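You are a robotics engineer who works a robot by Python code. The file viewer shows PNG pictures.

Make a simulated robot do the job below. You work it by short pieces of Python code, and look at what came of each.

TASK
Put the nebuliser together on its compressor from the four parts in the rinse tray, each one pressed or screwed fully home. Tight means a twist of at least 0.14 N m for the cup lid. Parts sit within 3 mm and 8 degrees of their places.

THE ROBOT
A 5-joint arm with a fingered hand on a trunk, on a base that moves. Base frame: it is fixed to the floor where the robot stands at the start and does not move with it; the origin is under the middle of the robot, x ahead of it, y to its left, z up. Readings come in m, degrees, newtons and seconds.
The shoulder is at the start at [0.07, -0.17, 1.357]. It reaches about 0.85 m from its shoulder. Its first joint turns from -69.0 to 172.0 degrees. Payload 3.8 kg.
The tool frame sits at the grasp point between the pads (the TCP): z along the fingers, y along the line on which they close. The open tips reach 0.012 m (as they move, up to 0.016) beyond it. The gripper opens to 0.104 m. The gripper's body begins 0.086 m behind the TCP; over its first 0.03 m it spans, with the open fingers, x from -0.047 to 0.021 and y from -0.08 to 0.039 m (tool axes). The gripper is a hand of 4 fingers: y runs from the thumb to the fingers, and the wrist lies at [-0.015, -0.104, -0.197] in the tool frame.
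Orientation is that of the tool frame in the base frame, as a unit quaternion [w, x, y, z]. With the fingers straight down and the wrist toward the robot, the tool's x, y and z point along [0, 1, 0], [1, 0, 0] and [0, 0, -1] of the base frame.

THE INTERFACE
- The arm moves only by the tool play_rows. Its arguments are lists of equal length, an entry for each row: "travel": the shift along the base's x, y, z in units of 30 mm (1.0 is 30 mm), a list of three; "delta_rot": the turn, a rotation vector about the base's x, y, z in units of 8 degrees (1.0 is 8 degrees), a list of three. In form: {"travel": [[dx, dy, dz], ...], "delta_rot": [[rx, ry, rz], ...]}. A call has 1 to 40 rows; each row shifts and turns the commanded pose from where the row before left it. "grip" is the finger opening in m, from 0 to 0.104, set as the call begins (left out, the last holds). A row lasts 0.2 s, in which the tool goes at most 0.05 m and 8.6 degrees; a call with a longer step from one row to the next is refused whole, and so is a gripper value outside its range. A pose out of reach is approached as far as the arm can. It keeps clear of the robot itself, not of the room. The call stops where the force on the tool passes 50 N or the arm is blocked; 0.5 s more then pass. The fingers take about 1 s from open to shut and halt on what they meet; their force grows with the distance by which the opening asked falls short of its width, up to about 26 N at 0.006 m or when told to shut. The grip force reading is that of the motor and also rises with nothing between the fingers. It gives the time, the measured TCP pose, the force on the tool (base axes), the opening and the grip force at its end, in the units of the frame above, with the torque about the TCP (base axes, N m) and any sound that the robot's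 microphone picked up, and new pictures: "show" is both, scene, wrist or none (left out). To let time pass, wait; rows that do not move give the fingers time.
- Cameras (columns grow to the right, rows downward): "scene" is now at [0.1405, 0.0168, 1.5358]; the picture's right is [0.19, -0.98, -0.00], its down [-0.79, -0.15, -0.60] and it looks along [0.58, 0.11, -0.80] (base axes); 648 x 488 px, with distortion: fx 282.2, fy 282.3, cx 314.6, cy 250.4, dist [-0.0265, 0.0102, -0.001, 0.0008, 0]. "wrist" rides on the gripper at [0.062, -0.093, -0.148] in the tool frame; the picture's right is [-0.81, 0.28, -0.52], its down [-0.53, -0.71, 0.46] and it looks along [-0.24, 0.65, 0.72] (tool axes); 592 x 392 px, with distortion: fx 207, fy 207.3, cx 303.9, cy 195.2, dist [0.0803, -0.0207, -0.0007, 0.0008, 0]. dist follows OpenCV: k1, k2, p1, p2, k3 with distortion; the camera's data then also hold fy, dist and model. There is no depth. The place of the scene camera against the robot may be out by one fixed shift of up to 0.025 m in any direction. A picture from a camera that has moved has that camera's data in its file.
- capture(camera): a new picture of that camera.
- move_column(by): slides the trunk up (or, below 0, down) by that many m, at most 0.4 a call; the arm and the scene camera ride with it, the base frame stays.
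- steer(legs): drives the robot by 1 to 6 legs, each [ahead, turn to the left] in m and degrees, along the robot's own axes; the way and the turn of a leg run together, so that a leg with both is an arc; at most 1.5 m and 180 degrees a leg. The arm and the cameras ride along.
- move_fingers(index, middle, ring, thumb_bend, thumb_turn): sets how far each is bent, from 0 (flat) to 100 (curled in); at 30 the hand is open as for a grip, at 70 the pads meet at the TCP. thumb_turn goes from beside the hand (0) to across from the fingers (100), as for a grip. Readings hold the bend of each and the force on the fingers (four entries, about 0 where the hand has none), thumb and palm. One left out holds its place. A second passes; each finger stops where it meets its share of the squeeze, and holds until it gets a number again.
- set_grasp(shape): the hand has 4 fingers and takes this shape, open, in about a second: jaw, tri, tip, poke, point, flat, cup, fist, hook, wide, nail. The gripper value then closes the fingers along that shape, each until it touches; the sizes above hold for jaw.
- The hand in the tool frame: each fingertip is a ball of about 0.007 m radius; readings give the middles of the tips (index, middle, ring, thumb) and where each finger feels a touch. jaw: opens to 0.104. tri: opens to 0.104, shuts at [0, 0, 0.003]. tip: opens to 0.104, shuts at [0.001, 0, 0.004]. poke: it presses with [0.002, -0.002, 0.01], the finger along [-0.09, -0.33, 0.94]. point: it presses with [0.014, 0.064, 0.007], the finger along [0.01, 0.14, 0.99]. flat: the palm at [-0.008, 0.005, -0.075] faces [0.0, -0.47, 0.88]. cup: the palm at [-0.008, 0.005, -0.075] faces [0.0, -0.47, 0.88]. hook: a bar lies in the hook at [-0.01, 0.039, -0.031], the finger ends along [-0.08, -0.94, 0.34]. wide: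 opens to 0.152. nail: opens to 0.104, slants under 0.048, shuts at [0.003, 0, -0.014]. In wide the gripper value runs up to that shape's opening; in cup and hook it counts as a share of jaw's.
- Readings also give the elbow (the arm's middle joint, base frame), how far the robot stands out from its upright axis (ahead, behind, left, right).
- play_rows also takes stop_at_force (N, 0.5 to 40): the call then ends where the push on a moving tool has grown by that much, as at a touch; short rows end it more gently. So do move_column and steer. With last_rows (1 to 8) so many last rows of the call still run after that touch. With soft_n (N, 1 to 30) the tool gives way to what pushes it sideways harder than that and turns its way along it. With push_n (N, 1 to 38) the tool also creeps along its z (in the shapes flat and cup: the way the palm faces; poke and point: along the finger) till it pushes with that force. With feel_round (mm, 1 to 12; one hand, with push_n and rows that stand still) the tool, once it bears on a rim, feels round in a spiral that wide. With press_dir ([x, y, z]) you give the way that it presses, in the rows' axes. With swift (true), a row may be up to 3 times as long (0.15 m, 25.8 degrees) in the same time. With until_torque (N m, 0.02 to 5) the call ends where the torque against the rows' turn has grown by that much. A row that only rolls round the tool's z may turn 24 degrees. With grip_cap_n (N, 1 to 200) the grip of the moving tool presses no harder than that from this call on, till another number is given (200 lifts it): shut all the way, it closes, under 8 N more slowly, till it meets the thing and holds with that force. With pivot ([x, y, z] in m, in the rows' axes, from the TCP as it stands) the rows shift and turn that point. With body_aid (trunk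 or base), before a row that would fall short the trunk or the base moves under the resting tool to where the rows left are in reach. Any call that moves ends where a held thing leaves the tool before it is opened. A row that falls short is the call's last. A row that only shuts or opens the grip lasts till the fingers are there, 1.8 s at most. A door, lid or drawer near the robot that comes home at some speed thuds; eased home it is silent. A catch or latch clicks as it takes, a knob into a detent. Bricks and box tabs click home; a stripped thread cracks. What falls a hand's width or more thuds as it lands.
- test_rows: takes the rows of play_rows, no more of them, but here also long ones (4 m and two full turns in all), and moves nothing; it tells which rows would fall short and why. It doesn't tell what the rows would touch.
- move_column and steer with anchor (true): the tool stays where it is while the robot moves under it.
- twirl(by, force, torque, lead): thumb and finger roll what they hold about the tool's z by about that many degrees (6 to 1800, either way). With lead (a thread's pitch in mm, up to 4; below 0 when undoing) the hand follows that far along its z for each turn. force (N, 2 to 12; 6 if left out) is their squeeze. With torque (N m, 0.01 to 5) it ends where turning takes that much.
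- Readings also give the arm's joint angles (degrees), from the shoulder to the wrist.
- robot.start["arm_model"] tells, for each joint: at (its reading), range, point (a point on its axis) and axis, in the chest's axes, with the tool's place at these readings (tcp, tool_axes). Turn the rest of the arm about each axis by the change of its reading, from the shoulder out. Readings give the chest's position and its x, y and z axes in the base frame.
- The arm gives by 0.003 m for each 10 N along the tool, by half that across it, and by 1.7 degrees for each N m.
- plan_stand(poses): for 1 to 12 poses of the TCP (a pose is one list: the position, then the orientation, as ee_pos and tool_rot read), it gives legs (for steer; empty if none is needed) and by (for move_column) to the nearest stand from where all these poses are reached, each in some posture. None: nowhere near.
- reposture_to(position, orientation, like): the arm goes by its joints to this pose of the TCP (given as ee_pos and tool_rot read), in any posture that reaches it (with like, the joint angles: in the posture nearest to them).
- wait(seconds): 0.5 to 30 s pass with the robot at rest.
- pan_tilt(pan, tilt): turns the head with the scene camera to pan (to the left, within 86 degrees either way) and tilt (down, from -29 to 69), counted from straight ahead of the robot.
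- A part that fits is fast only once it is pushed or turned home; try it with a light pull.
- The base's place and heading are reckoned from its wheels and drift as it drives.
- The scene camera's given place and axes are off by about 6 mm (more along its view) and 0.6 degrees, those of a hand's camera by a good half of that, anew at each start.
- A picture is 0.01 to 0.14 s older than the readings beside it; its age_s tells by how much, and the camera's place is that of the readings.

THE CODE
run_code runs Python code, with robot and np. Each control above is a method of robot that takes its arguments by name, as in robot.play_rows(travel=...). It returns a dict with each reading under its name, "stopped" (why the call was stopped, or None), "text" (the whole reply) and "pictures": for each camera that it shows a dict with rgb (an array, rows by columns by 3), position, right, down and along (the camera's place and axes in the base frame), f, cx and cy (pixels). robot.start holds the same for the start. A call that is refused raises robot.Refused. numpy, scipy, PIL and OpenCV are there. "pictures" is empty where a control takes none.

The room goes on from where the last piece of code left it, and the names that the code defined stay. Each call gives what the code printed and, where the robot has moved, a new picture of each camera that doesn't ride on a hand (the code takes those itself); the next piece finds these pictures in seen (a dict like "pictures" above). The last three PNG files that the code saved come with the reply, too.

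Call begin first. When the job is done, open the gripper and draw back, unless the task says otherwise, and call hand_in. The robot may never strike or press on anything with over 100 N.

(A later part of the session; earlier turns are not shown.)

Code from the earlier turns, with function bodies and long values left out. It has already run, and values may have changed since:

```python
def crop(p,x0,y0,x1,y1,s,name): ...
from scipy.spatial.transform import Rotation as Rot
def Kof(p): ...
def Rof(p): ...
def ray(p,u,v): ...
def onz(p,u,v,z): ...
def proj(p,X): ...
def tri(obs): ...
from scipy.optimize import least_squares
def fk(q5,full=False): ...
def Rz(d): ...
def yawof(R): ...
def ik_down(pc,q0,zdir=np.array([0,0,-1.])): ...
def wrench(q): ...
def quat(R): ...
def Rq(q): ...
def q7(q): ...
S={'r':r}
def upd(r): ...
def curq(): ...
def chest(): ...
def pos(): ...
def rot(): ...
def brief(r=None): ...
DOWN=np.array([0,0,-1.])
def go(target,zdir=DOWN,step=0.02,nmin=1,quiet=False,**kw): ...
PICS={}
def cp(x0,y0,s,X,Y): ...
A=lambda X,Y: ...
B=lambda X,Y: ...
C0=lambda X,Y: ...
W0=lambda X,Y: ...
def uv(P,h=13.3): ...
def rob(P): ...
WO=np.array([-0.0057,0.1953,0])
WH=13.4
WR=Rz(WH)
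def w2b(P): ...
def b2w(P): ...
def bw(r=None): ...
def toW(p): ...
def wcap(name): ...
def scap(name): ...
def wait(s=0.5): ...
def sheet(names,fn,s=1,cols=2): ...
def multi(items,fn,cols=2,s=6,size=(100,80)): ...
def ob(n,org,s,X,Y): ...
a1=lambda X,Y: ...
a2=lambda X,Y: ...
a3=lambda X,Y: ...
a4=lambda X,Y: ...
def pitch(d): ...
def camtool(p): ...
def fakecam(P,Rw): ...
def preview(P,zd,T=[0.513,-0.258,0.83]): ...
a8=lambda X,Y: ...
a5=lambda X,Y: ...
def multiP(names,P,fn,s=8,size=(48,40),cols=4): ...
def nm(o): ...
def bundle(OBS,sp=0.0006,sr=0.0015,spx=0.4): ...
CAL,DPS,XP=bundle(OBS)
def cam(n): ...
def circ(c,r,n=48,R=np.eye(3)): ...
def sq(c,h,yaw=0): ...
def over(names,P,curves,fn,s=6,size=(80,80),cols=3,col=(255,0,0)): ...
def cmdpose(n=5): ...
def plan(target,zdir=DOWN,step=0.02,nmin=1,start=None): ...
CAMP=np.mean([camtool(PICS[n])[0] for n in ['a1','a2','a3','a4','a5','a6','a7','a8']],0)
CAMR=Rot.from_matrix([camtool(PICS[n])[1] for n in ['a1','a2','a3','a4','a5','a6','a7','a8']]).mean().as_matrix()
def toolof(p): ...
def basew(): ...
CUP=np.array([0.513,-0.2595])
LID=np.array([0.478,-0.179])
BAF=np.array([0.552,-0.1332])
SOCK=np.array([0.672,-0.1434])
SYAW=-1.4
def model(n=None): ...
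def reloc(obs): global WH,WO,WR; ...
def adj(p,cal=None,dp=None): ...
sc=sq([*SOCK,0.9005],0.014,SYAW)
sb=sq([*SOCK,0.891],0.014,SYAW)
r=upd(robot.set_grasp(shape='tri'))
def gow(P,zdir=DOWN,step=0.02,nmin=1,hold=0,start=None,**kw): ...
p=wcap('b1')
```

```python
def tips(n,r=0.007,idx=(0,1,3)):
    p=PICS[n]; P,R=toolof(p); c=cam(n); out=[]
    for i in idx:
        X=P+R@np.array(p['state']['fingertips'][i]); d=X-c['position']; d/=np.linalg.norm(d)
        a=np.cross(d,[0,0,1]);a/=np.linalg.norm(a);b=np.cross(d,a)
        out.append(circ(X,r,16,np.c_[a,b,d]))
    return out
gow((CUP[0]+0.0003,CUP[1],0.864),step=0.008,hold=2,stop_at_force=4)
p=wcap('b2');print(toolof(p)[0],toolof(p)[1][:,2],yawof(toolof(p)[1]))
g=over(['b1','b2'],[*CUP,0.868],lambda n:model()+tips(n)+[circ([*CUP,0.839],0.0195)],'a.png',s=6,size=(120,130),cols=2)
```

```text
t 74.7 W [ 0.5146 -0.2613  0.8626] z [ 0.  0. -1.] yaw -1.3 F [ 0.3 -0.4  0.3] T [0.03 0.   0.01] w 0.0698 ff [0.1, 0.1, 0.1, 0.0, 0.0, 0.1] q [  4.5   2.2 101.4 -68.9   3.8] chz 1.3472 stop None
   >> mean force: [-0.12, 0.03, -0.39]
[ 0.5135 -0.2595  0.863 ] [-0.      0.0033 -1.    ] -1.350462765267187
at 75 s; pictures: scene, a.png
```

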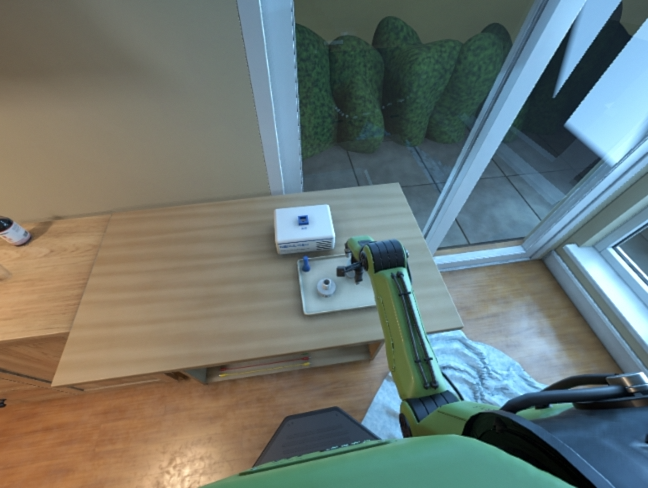

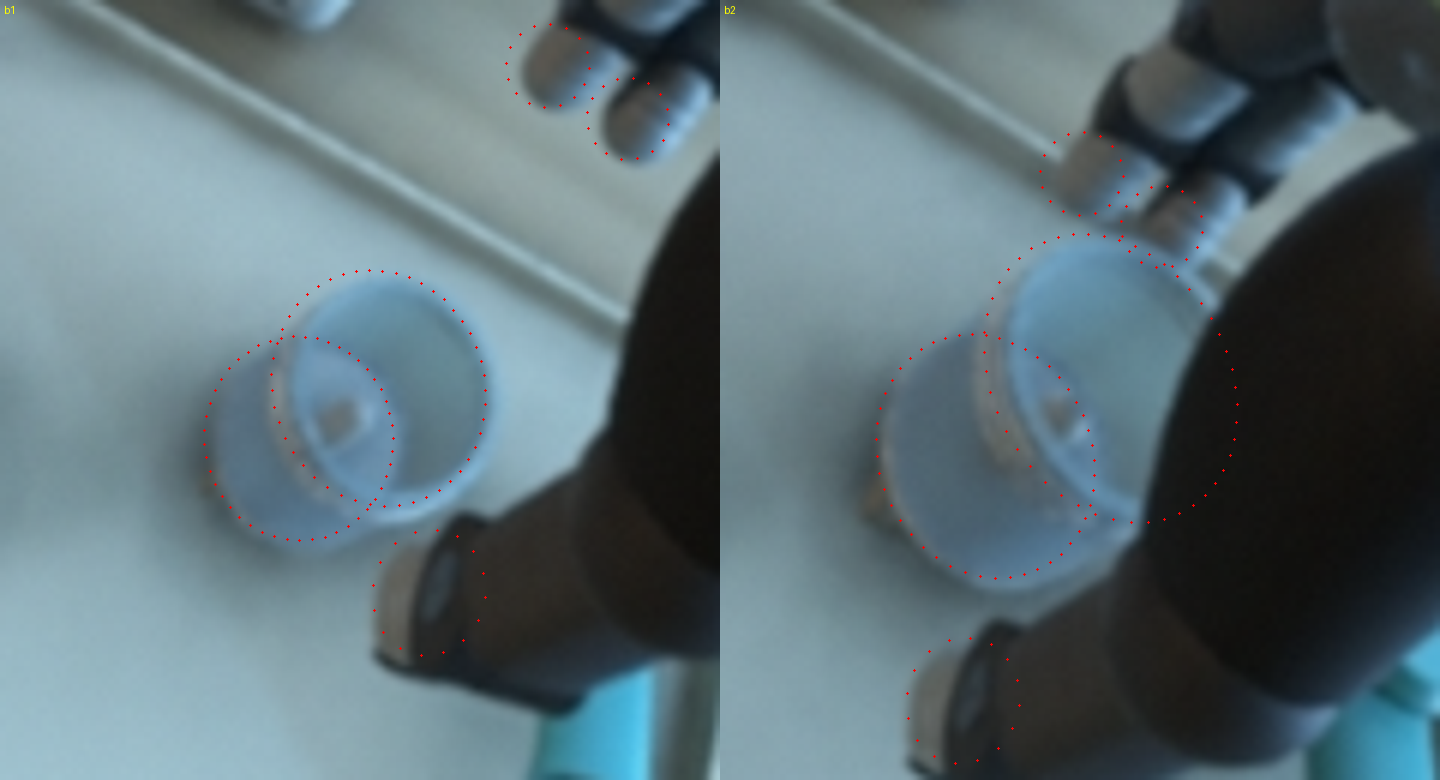

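```python
def still(n=3,**kw):
    r=upd(robot.play_rows(travel=[[0,0,0]]*n,delta_rot=[[0,0,0]]*n,**kw)); bw(r); return r
still(3,grip=0.05)
r=still(6,grip=0.0,grip_cap_n=7);print(r['fingertips'],r['finger_force'])
r=still(4,grip=0.0,grip_cap_n=16);print(r['fingertips'],r['finger_force'])
p=wcap('b3');print(toolof(p)[0],toolof(p)[1][:,2],yawof(toolof(p)[1]))
g=over(['b2','b3'],[*CUP,0.868],lambda n:model()+tips(n)+[circ([*CUP,0.839],0.0195)],'a.png',s=6,size=(120,130),cols=2)
```

```text
t 76.1 W [ 0.5146 -0.2613  0.8627] z [ 0.002  0.001 -1.   ] yaw -1.3 F [-0.4 -0.1  0.4] T [-0.05  0.   -0.01] w 0.05 ff [0.0, 0.1, 0.0, 0.1, 0.0, 0.1] q [  4.5   2.2 101.4 -68.9   3.8] chz 1.3472 stop None
   >> mean force: [-0.02, 0.04, 0.06]
t 78.6 W [ 0.5145 -0.2614  0.8624] z [ 0.  0. -1.] yaw -1.3 F [-0.3 -1.   0.5] T [-0.   -0.01  0.  ] w 0.0334 ff [3.7, 2.6, 0.0, 0.0, 6.3, 0.1] q [  4.5   2.2 101.4 -68.9   3.8] chz 1.3472 stop None
   >> mean force: [-0.01, 0.11, 0.27]
   >> touch: [[0.0067, 0.018, 0.0049], [-0.0066, 0.0181, 0.0038], -, [-0.0005, -0.0197, 0.0026]]
[[0.0077, 0.0232, 0.0043], [-0.0095, 0.0235, 0.0045], [-0.024, -0.0042, -0.0664], [-0.0001, -0.0264, 0.003]] 6.5
t 79.6 W [ 0.5146 -0.2615  0.8625] z [ 0.002  0.001 -1.   ] yaw -1.3 F [-0.  -0.2  0.3] T [-0.01  0.03  0.02] w 0.0313 ff [8.5, 7.1, 0.0, 0.0, 14.8, 0.1] q [  4.5   2.2 101.4 -68.9   3.8] chz 1.3472 stop None
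   >> mean force: [0.03, -0.01, -0.11]
   >> touch: [[0.0076, 0.0174, 0.0034], [-0.0076, 0.0181, 0.0041], -, [-0.001, -0.0198, 0.0028]]
[[0.0081, 0.0225, 0.0039], [-0.0087, 0.0217, 0.0049], [-0.024, -0.0042, -0.0664], [0.0003, -0.0249, 0.0029]] 16.6
[ 0.5136 -0.2598  0.8629] [ 0.0002  0.003  -1.    ] -1.3588643369908486
at 80 s; pictures: scene, a.png
```

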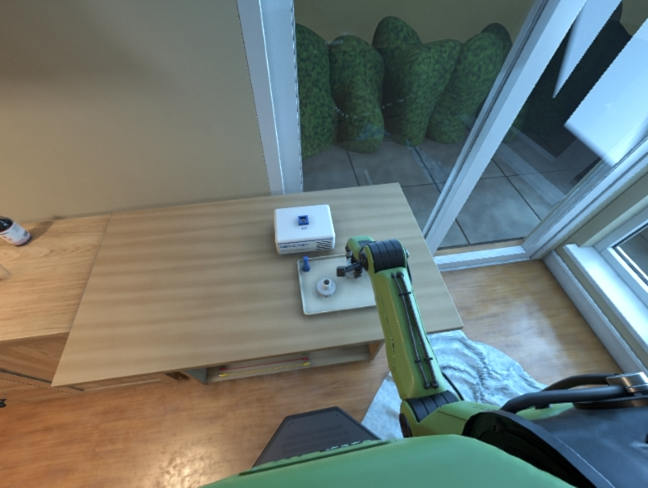

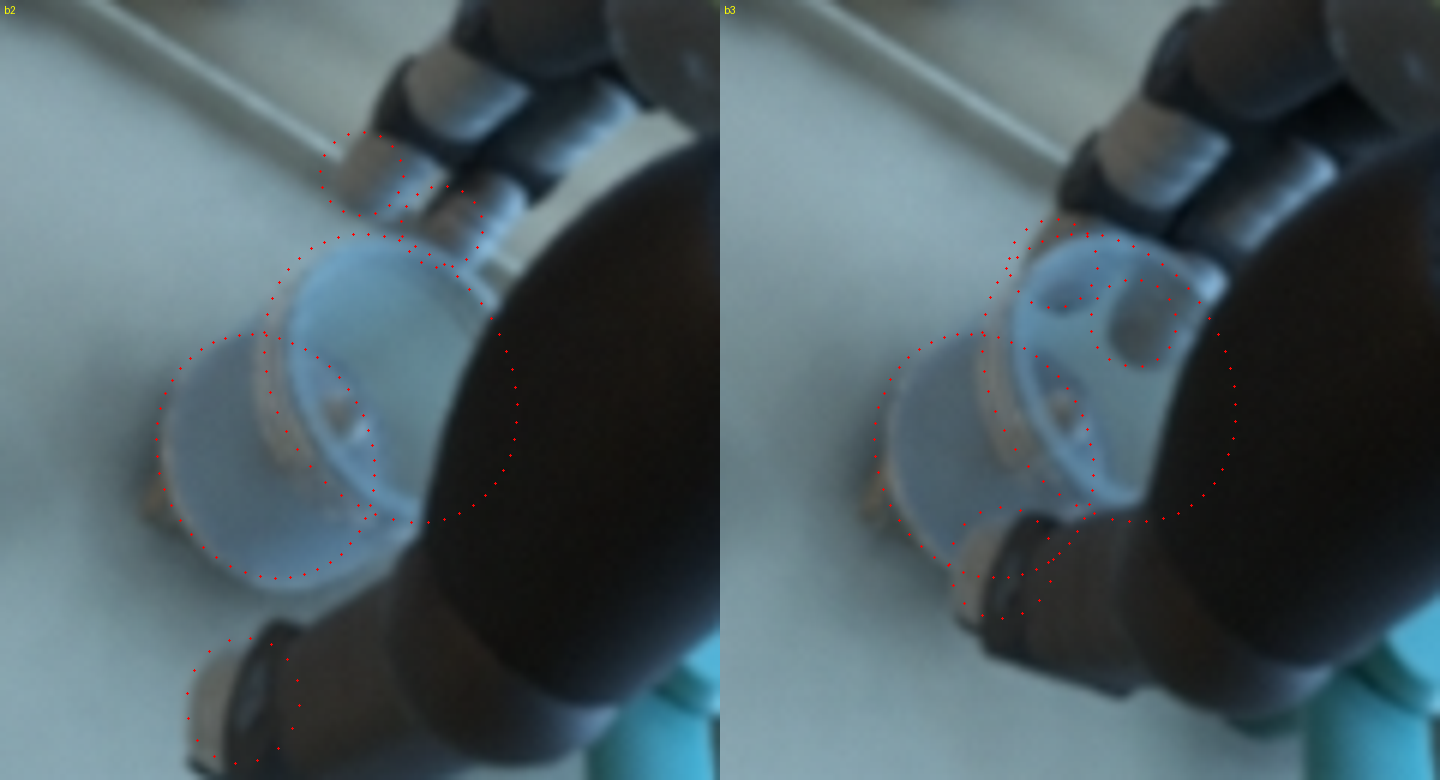

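```python
def rel(d,n=1,hold=0,**kw):
    d=WR@np.array(d,float)
    r=upd(robot.play_rows(travel=[(d/n/0.03).tolist()]*n+[[0,0,0]]*hold,delta_rot=[[0,0,0]]*(n+hold),**kw)); bw(r); return r
rel([0,0,0.02],8,hold=2,stop_at_force=5)
p=wcap('b4')
gow((CUP[0],CUP[1],0.99),step=0.012,hold=2)
p=wcap('b5')
CUPT=toolof(PICS['b3'])[1].T@(np.array([*CUP,0.877])-toolof(PICS['b3'])[0]);print(CUPT)
def incup(n):
    P,R=toolof(PICS[n]); R3=toolof(PICS['b3'])[1]; M=R@R3.T; top=P+R@CUPT
    return [circ(top,0.0205,R=M),circ(top+M@[0,0,-0.038],0.0195,R=M),top+sq([0,0,-0.053],0.009)@M.T]
g=over(['b3','b4','b5'],np.array([toolof(PICS[n])[0] for n in ['b3','b4','b5']]),incup,'a.png',s=5,size=(100,110),cols=3)
```

```text
t 81.8 W [ 0.5141 -0.2603  0.8819] z [ 0.001 -0.002 -1.   ] yaw -1.3 F [-0.6 -1.2 -0.5] T [ 0.05 -0.01 -0.02] w 0.0306 ff [8.5, 8.2, 0.1, 0.0, 16.1, 0.0] q [  5.2   2.2 104.5 -72.7   3.8] chz 1.3472 stop None
   >> mean force: [-0.35, -0.15, 0.01]
   >> touch: [[0.0066, 0.0178, 0.0037], [-0.0071, 0.019, 0.0041], -, [-0.0013, -0.0195, 0.0031]]
t 84.3 W [ 0.5125 -0.2593  0.9897] z [ 0.002  0.001 -1.   ] yaw -2.0 F [-0.5  0.   0.4] T [ 0.02 -0.01  0.03] w 0.0303 ff [8.4, 7.9, 0.1, 0.1, 15.5, 0.0] q [ 12.6   2.5 118.8 -94.4   4. ] chz 1.3472 stop None
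   >> mean force: [0.5, -0.31, 0.15]
   >> touch: [[0.0063, 0.0183, 0.0034], [-0.0077, 0.019, 0.0042], -, [-0.0009, -0.0201, 0.0025]]
[ 0.0003 -0.0006 -0.0141]
at 84 s; pictures: scene, a.png
```

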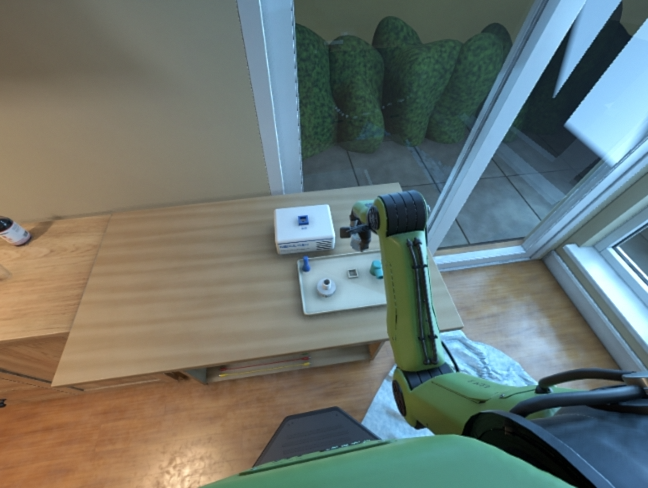

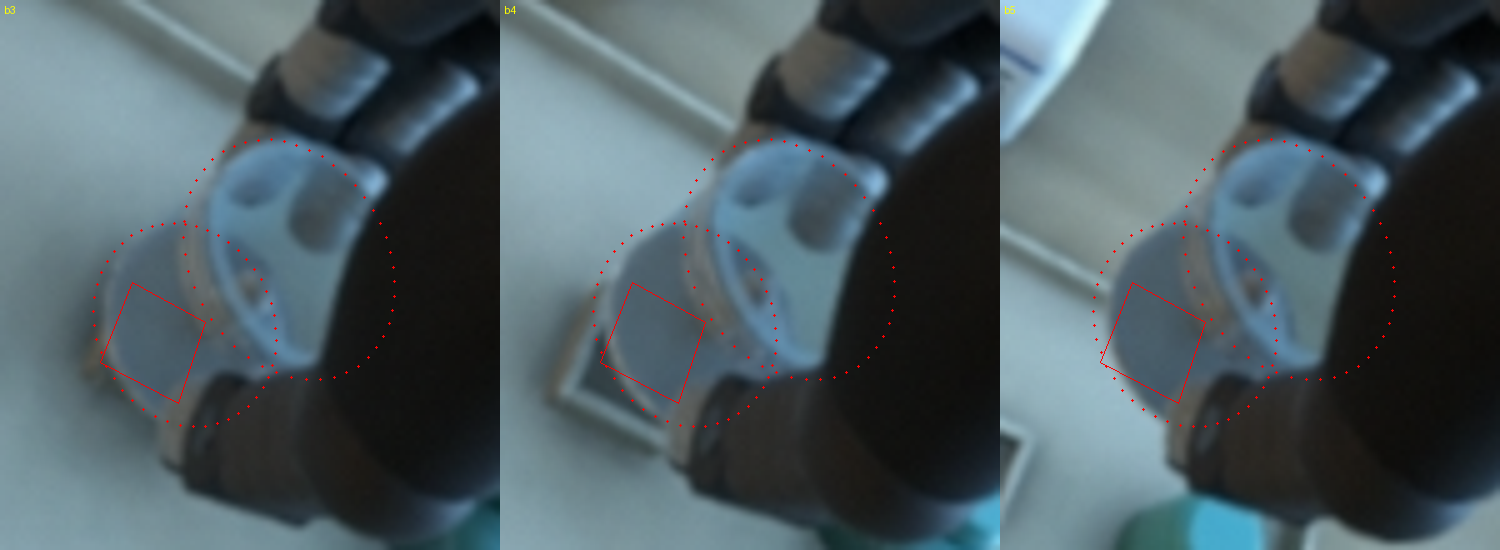

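```python
g=over(['b5'],[*CUP,0.83],[sq([*CUP,0.833],0.0125),sq([*CUP,0.833],0.0095)],'a.png',s=14,size=(50,50),cols=1)
s=scap('sb5'); u,v=proj(s,toolof(PICS['b5'])[0])[0]; print(u,v)
crop(s,int(u)-30,int(v)-25,int(u)+30,int(v)+45,12,'b.png')
multi([('b2',(275,245)),('b3',(275,245)),('b4',(275,245)),('b5',(275,245))],'c.png',s=8,size=(80,76))
```

```text
352.1498409999428 242.8254617278435
b2 origin 235 207
b3 origin 235 207
b4 origin 235 207
b5 origin 235 207
at 84 s; pictures: a.png, b.png, c.png
```

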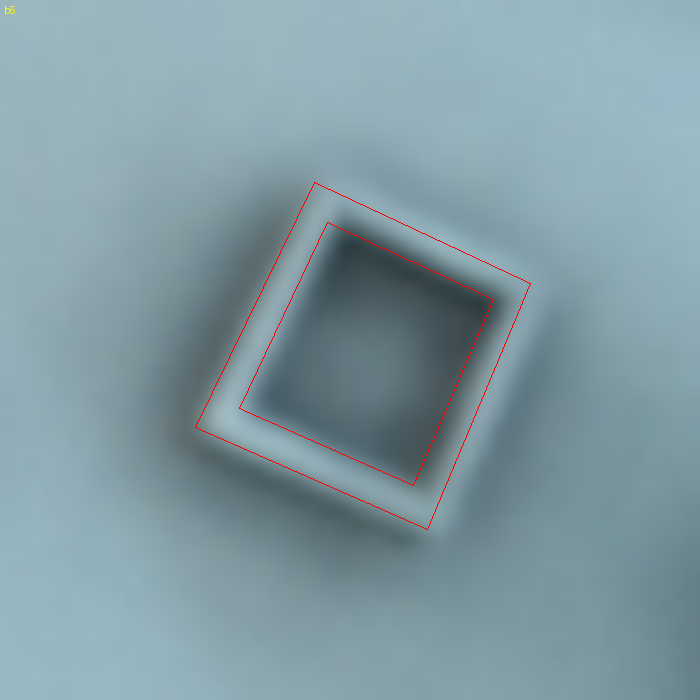

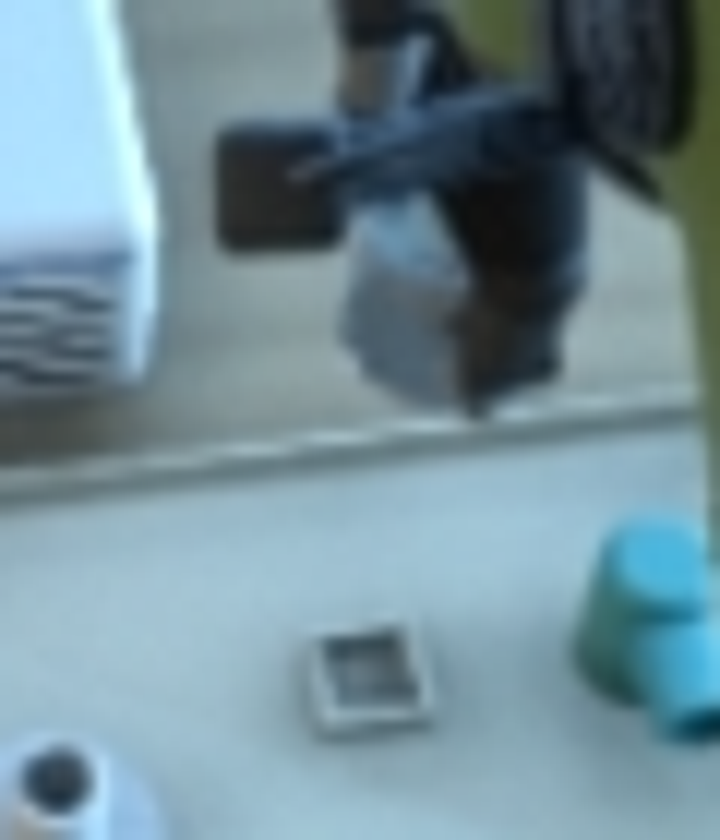

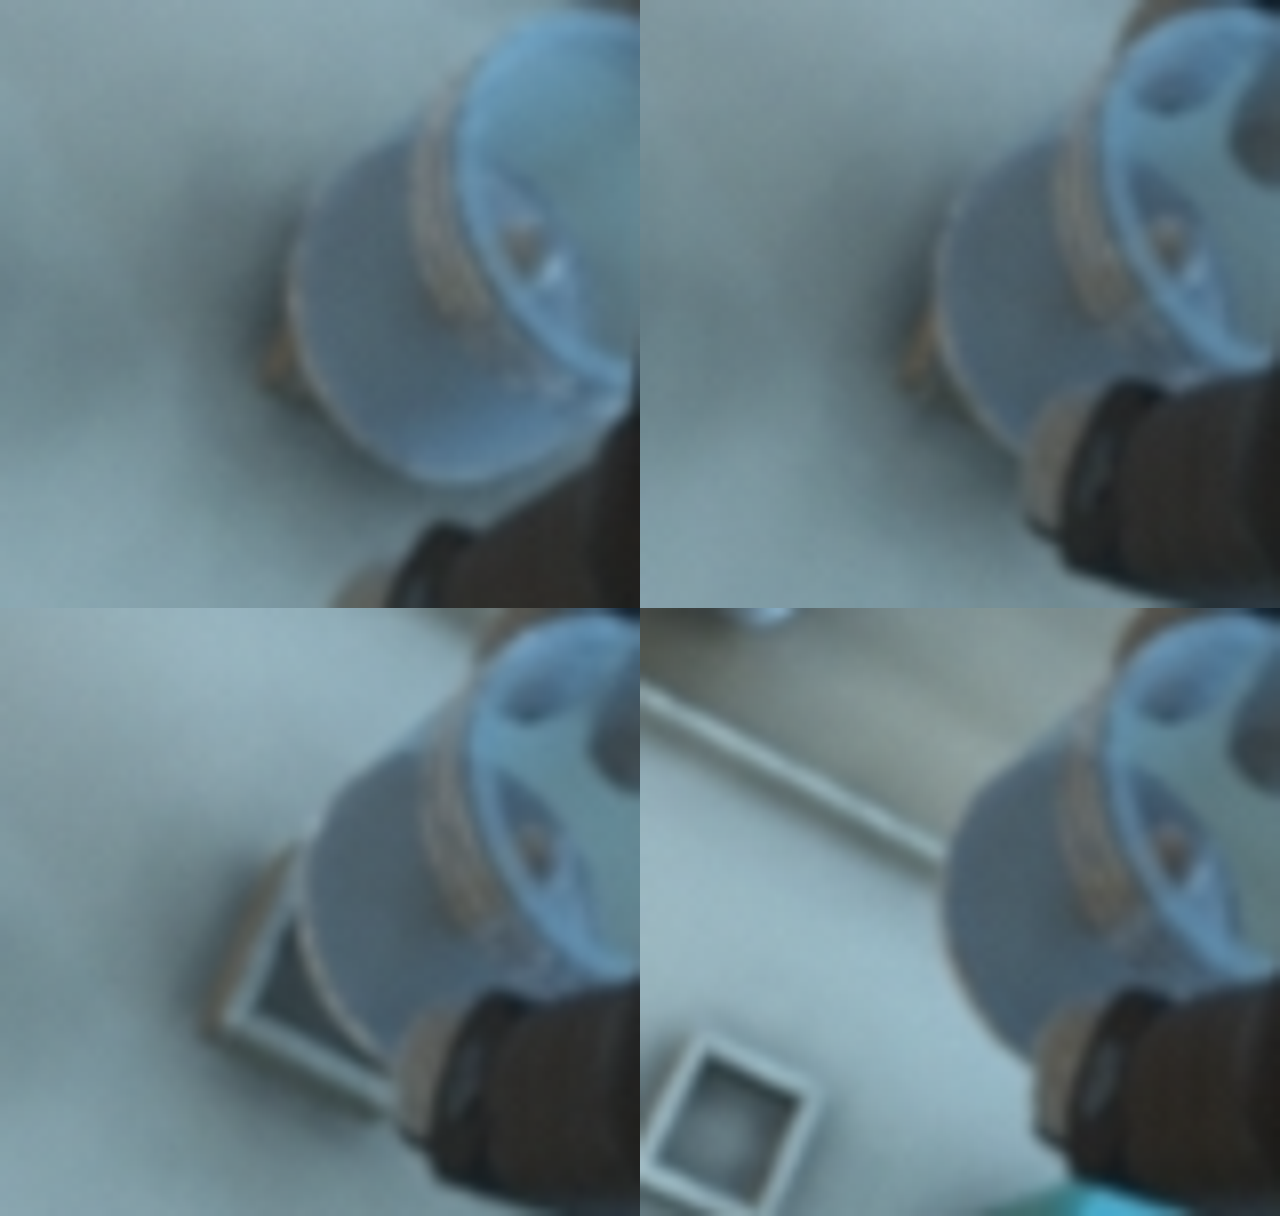

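```python
gow((0.49,-0.248,1.02))
r=upd(robot.steer(legs=[[0,88-basew()[2]]]));print(basew(),r['stopped'])
r=upd(robot.steer(legs=[[0.037-basew()[1],0]]));print(basew(),r['stopped'])
r=upd(robot.steer(legs=[[0,0.5-basew()[2]]]));print(basew(),r['stopped'])
wait();bw();p=wcap('c0');crop(p,0,0,592,392,2,'w.png')
PP=np.array([[*CUP,0.83],[*LID,0.85],[*BAF,0.85],[*SOCK,0.895]])
g=over(['c0']*4,PP,model(),'a.png',s=9,size=(60,56),cols=2)
for P in PP: print(np.round(proj(cam('c0'),P)[0]-[30,28]))
```

```text
t 85.2 W [ 0.4907 -0.2487  1.0213] z [-0.001  0.002 -1.   ] yaw 0.3 F [-0.1  0.1 -0.2] T [-0.01  0.01  0.  ] w 0.0303 ff [8.4, 8.0, 0.1, 0.1, 15.4, 0.0] q [  13.3    0.9  125.9 -102.3    1.7] chz 1.3472 stop None
   >> touch: [[0.0072, 0.0181, 0.0041], [-0.0074, 0.0185, 0.0044], -, [-0.001, -0.0201, 0.0031]]
[-0.0052 -0.1071 90.0539] None
[-0.0053  0.0383 90.0539] None
[-0.0024  0.0409 -0.5461] None
t 95.3 W [ 0.4829 -0.1276  1.0205] z [-0.001  0.002 -1.   ] yaw -2.4 F [-1.3 -0.9  0.4] T [ 0.02  0.05 -0.02] w 0.0296 ff [8.8, 8.1, 0.1, 0.1, 15.3, 0.0] q [  13.2    1.   126.1 -102.4    1.8] chz 1.3472 stop None
   >> mean force: [0.03, -0.28, -0.18]
   >> touch: [[0.008, 0.0181, 0.004], [-0.0049, 0.0186, 0.0038], -, [-0.0012, -0.019, 0.003]]
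[282. 259.]
[241. 260.]
[233. 204.]
[270. 146.]
at 95 s; pictures: scene, w.png, a.png
```

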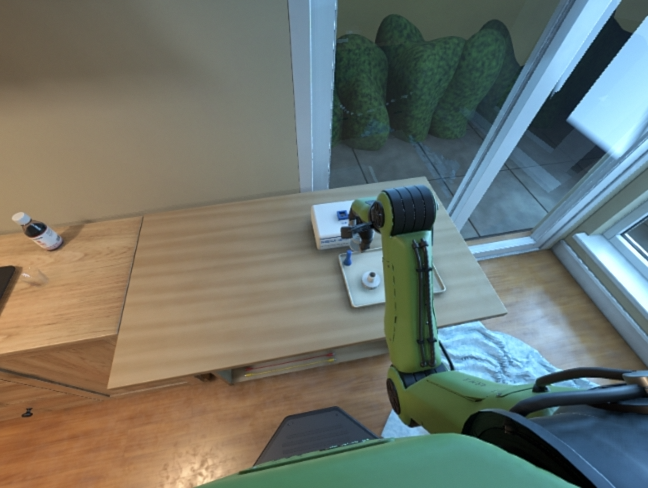

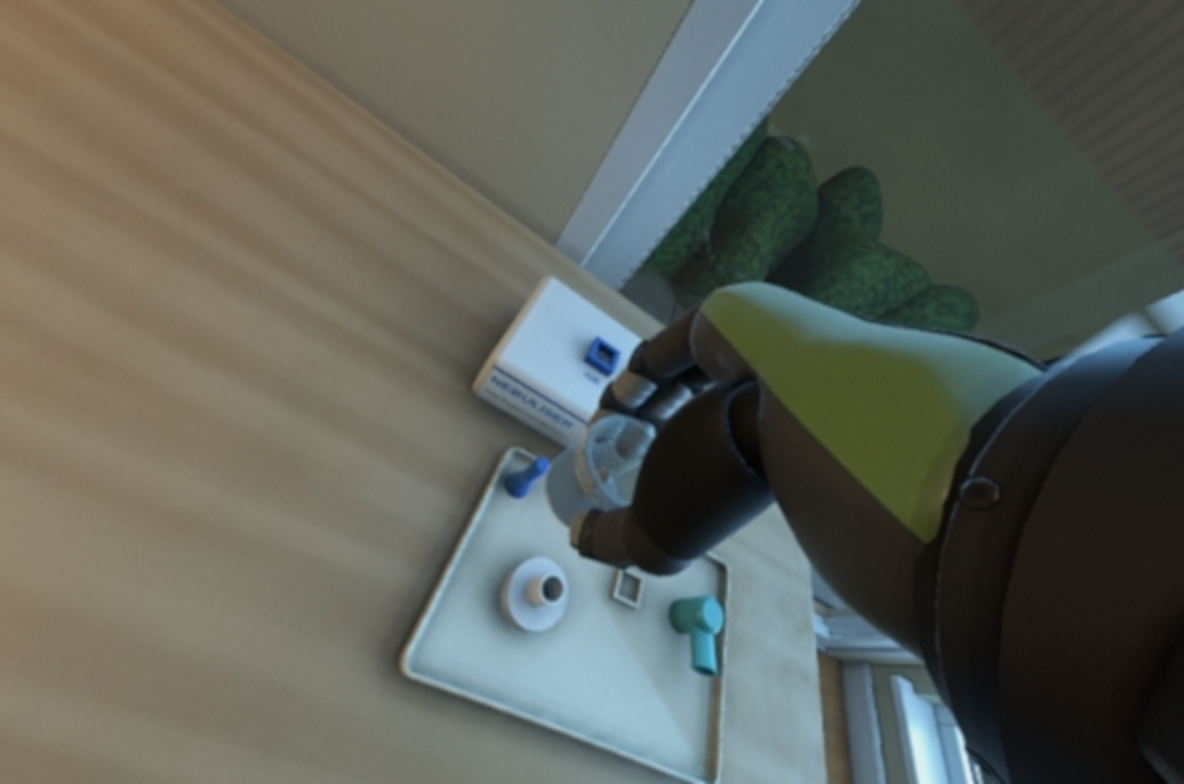

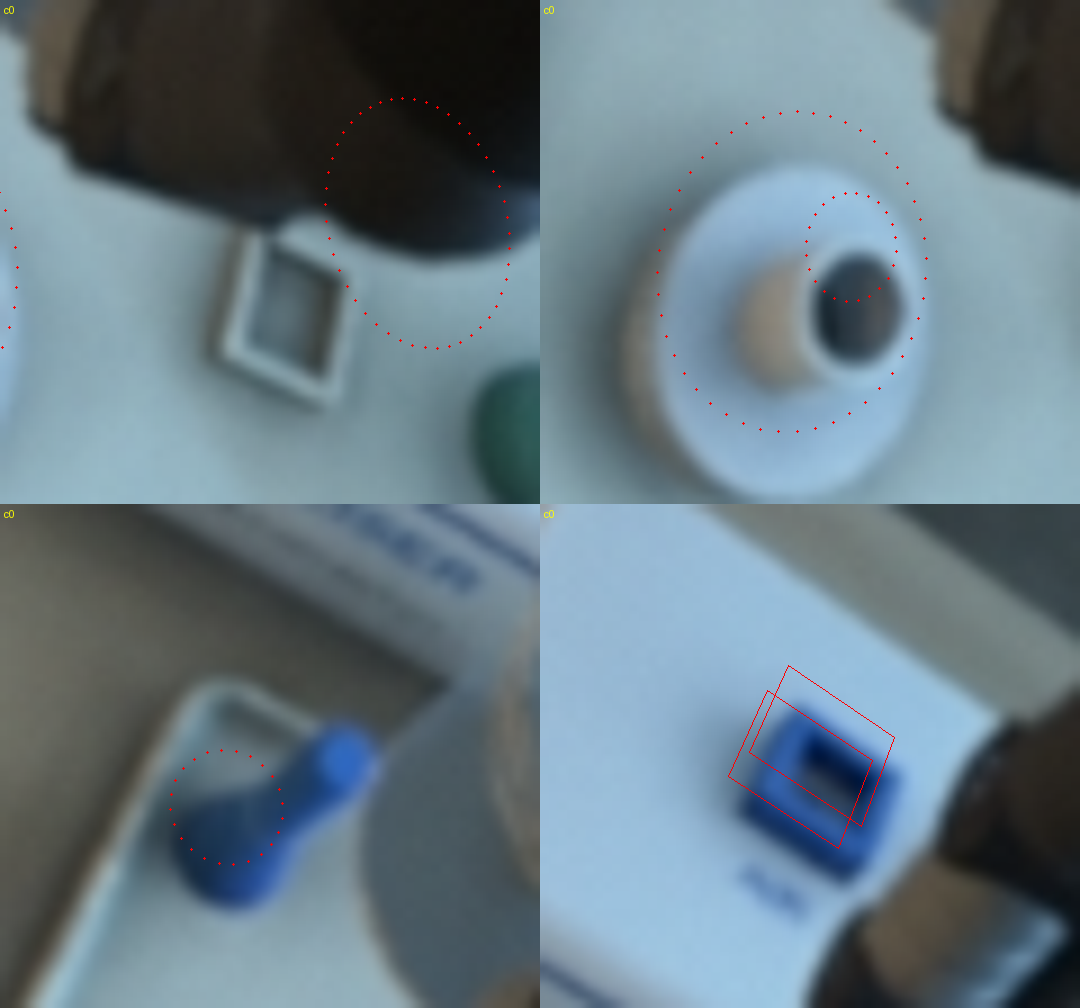

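```python
hq=sq([0.513,-0.260,0.833],0.0125)
reloc([('c0',*cp(241,260,9,317,310),[*LID,0.8635]),('c0',*cp(233,204,9,346,260),[*BAF,0.878]),('c0',*cp(282,259,9,287,314),[0.513,-0.260,0.833]),
 ('c0',*cp(270,146,9,259,197),sc[0]),('c0',*cp(270,146,9,364,271),sc[1]),('c0',*cp(270,146,9,309,384),sb[2]),('c0',*cp(270,146,9,197,308),sb[3])])
print(basew())
gow((0.672,-0.205,0.985),hold=2);p=wcap('c1')
gow((0.672,-0.175,0.975),hold=2);p=wcap('c2')
g=over(['c1','c2'],[*SOCK,0.895],model(),'a.png',s=12,size=(60,56),cols=2)
crop(p,0,0,592,392,2,'w.png')
print(plan(w2b([*SOCK,0.945]))[2], yawof(WR.T@chest()[1]@fk(plan(w2b([*SOCK,0.945]))[2])[1]))
```

```text
shift [-0.007   0.0002 -0.4585] res [-0.4 -0.  -0.6 -0.2  0.9 -0.6  0.   0.3  0.2  0.2 -0.1  0.1  0.1  0.5]
[0.0042 0.0407 0.0124]
t 98.1 W [ 0.671  -0.2051  0.987 ] z [ 0.001  0.003 -1.   ] yaw -14.2 F [ 0.1  0.1 -1.1] T [-0.02  0.01 -0.01] w 0.03 ff [10.0, 7.2, 0.0, 0.0, 15.1, 0.0] q [ 36.4   8.2  77.6 -77.9  11.3] chz 1.3472 stop None
   >> mean force: [0.17, 0.14, -0.33]
   >> touch: [[0.0073, 0.0188, 0.0032], [-0.0072, 0.0192, 0.004], -, [0.0, -0.0187, 0.0026]]
t 99.6 W [ 0.6743 -0.1755  0.9726] z [-0.001  0.004 -1.   ] yaw -9.4 F [-0.5 -0.2  0.4] T [-0.02  0.   -0.01] w 0.0111 ff [0.0, 0.0, 0.1, 0.0, 0.0, 0.0] q [ 35.9   5.3  76.2 -75.4   7.5] chz 1.3472 stop stopped in row 4: the held thing left the tool; the commanded pose is now the measured one
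   >> mean force: [0.24, 0.56, -0.82]
   >> stopped in row 4: the held thing left the tool; the commanded pose is now the measured one
[ 34.1941   2.3733  73.6655 -70.9292   3.2705] -4.285207642036376
at 100 s; pictures: scene, a.png, w.png
```

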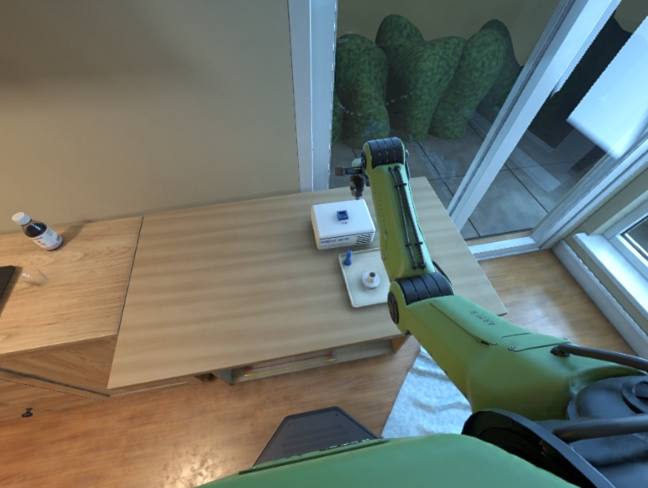

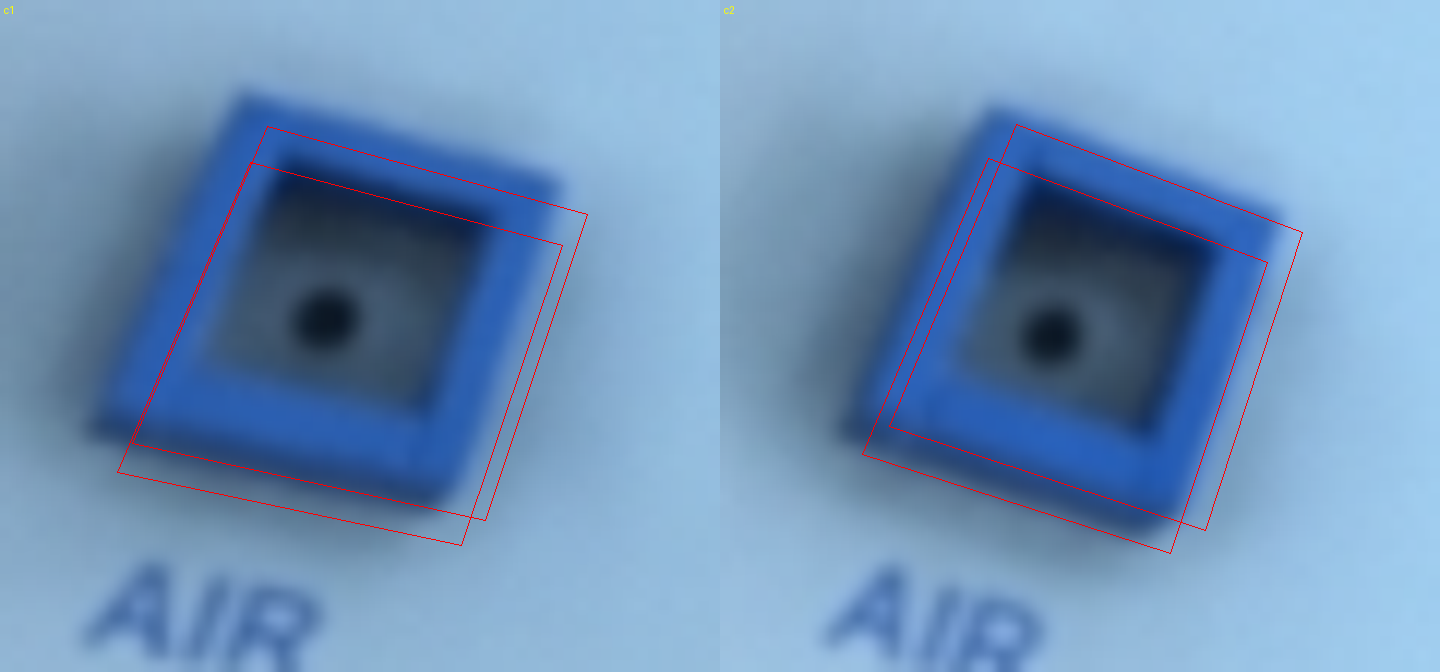

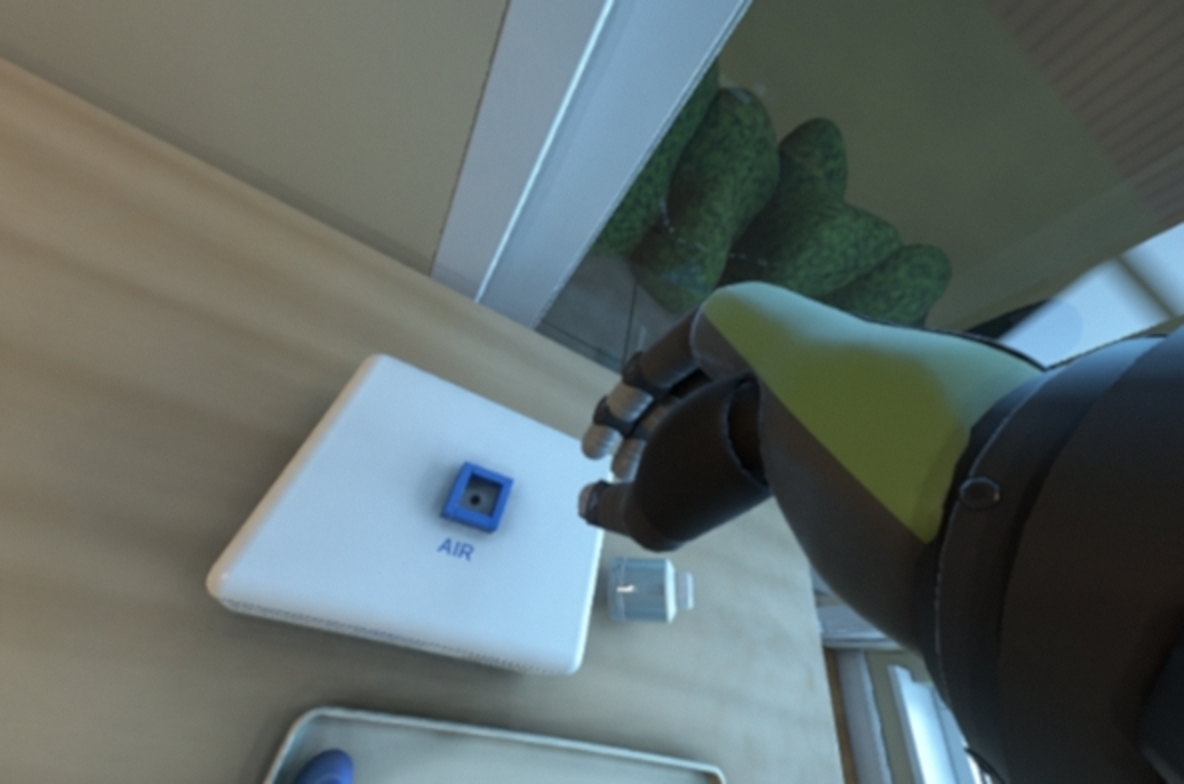

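```python
r=wait(1);bw();p=wcap('c3');crop(p,0,0,592,392,2,'w.png')
multi([('b5',(290,245)),('c0',(290,245)),('c1',(290,245)),('c3',(322,295))],'c.png',s=6,size=(100,100))
```

```text
t 101.0 W [ 0.6743 -0.1758  0.9726] z [-0.001  0.004 -1.   ] yaw -9.4 F [-1.1 -0.7  0.4] T [-0.   -0.01  0.03] w 0.0 ff [0.0, 0.0, 0.1, 0.1, 0.0, 0.0] q [ 36.    5.4  76.2 -75.5   7.5] chz 1.3472 stop None
   >> mean force: [0.06, -0.2, 0.04]
b5 origin 240 195
c0 origin 240 195
c1 origin 240 195
c3 origin 272 245
at 101 s; pictures: scene, w.png, c.png
```

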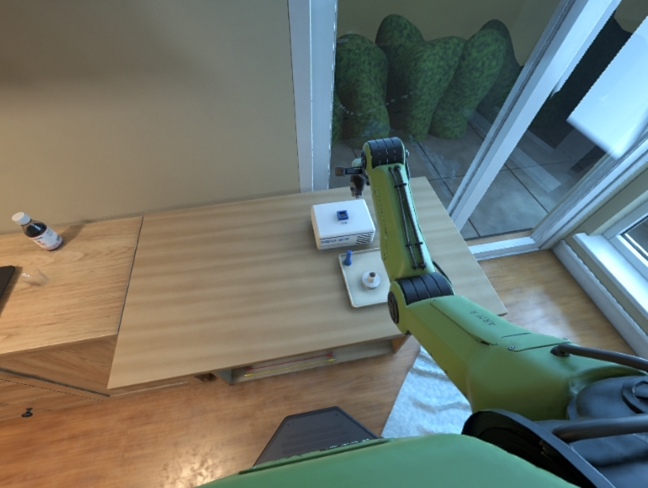

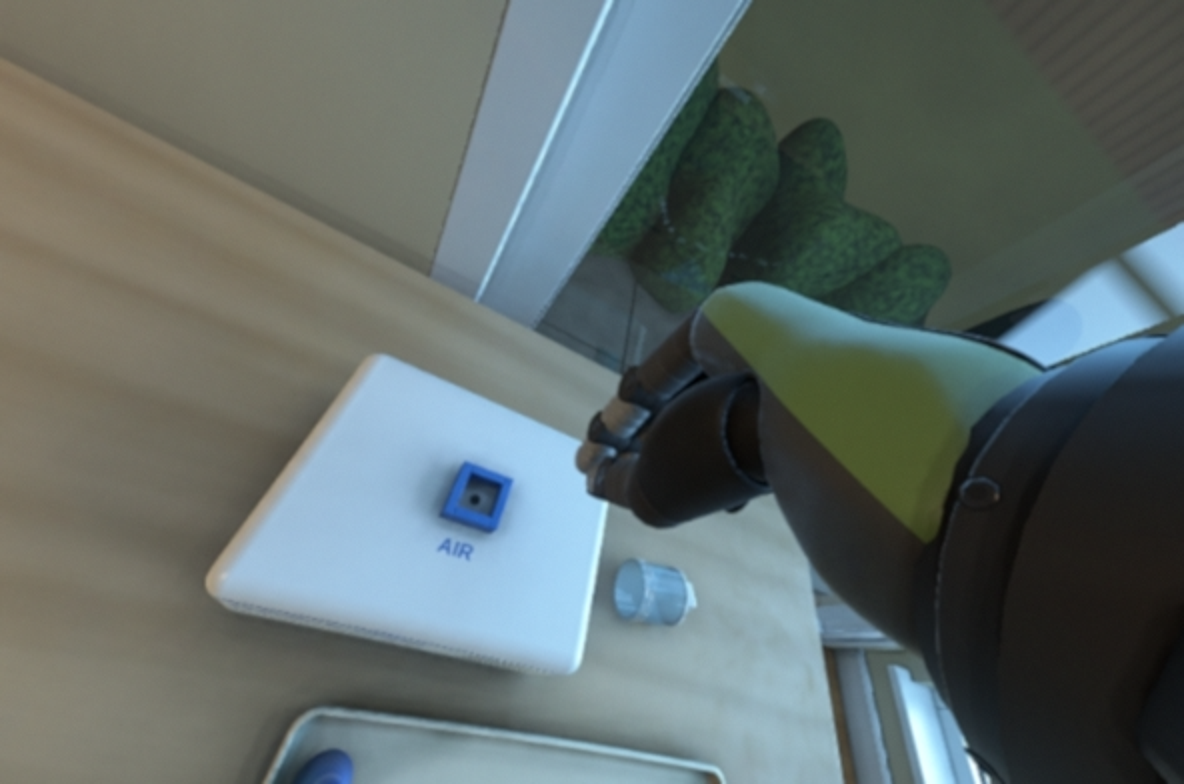

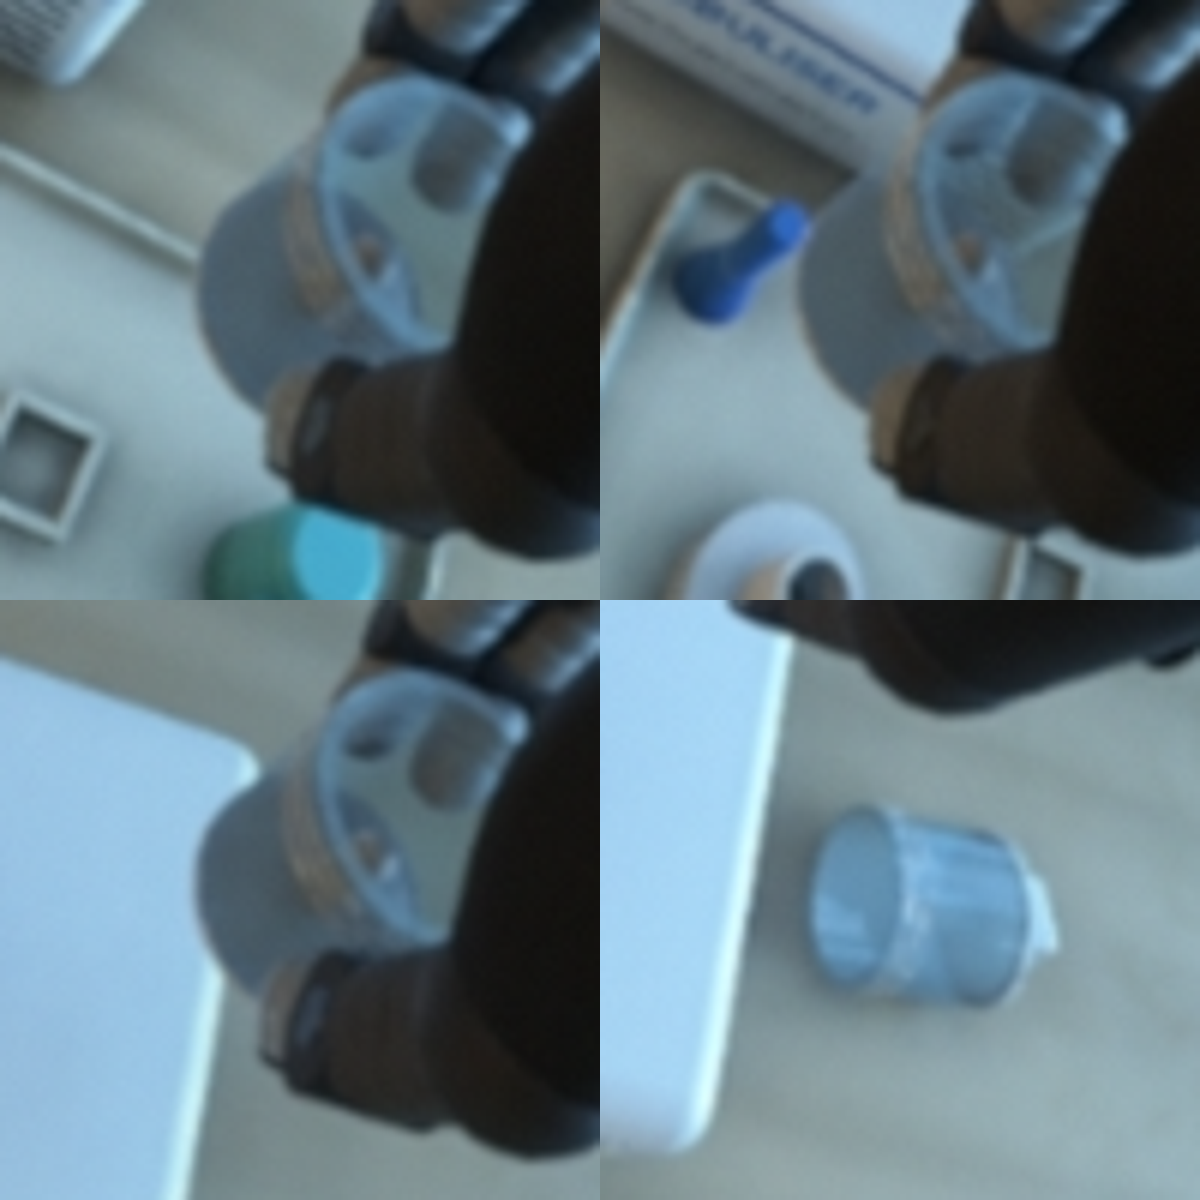

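```python
robot.play_rows(travel=[[0,0,0]]*3,delta_rot=[[0,0,0]]*3,grip=0.08,grip_cap_n=6);wait()
gow((0.66,-0.30,0.96),hold=2);p=wcap('d1')
gow((0.64,-0.38,0.94),hold=2);p=wcap('d2')
gow((0.57,-0.33,0.96),hold=2);p=wcap('d3')
sheet(['c3','d1','d2','d3'],'a.png',1.3)
```

```text
t 105.1 W [ 0.6602 -0.3011  0.9615] z [-0.001  0.002 -1.   ] yaw -28.7 F [ 0.5  0.1 -0.1] T [-0.01 -0.02 -0.02] w 0.0801 ff [0.0, 0.0, 0.1, 0.0, 0.0, 0.0] q [ 35.3  16.6  71.9 -73.6  22.8] chz 1.3472 stop None
   >> mean force: [-0.08, -0.4, -0.3]
t 106.7 W [ 0.638  -0.379   0.9398] z [ 0.  0. -1.] yaw -40.9 F [ 1.2  0.3 -0.7] T [-0.04 -0.01  0.  ] w 0.0801 ff [0.1, 0.0, 0.0, 0.1, 0.1, 0.0] q [ 34.3  23.1  66.  -70.1  32.6] chz 1.3472 stop None
   >> mean force: [-0.17, -0.62, -0.08]
t 108.5 W [ 0.571  -0.3304  0.9595] z [ 0.002  0.001 -1.   ] yaw -41.4 F [ 0.3  0.7 -0.6] T [-0.02  0.   -0.01] w 0.0801 ff [0.0, 0.0, 0.0, 0.1, 0.1, 0.0] q [ 21.   23.4  93.1 -85.2  38.2] chz 1.3472 stop None
   >> mean force: [0.01, 0.48, 0.34]
at 108 s; pictures: scene, a.png
```

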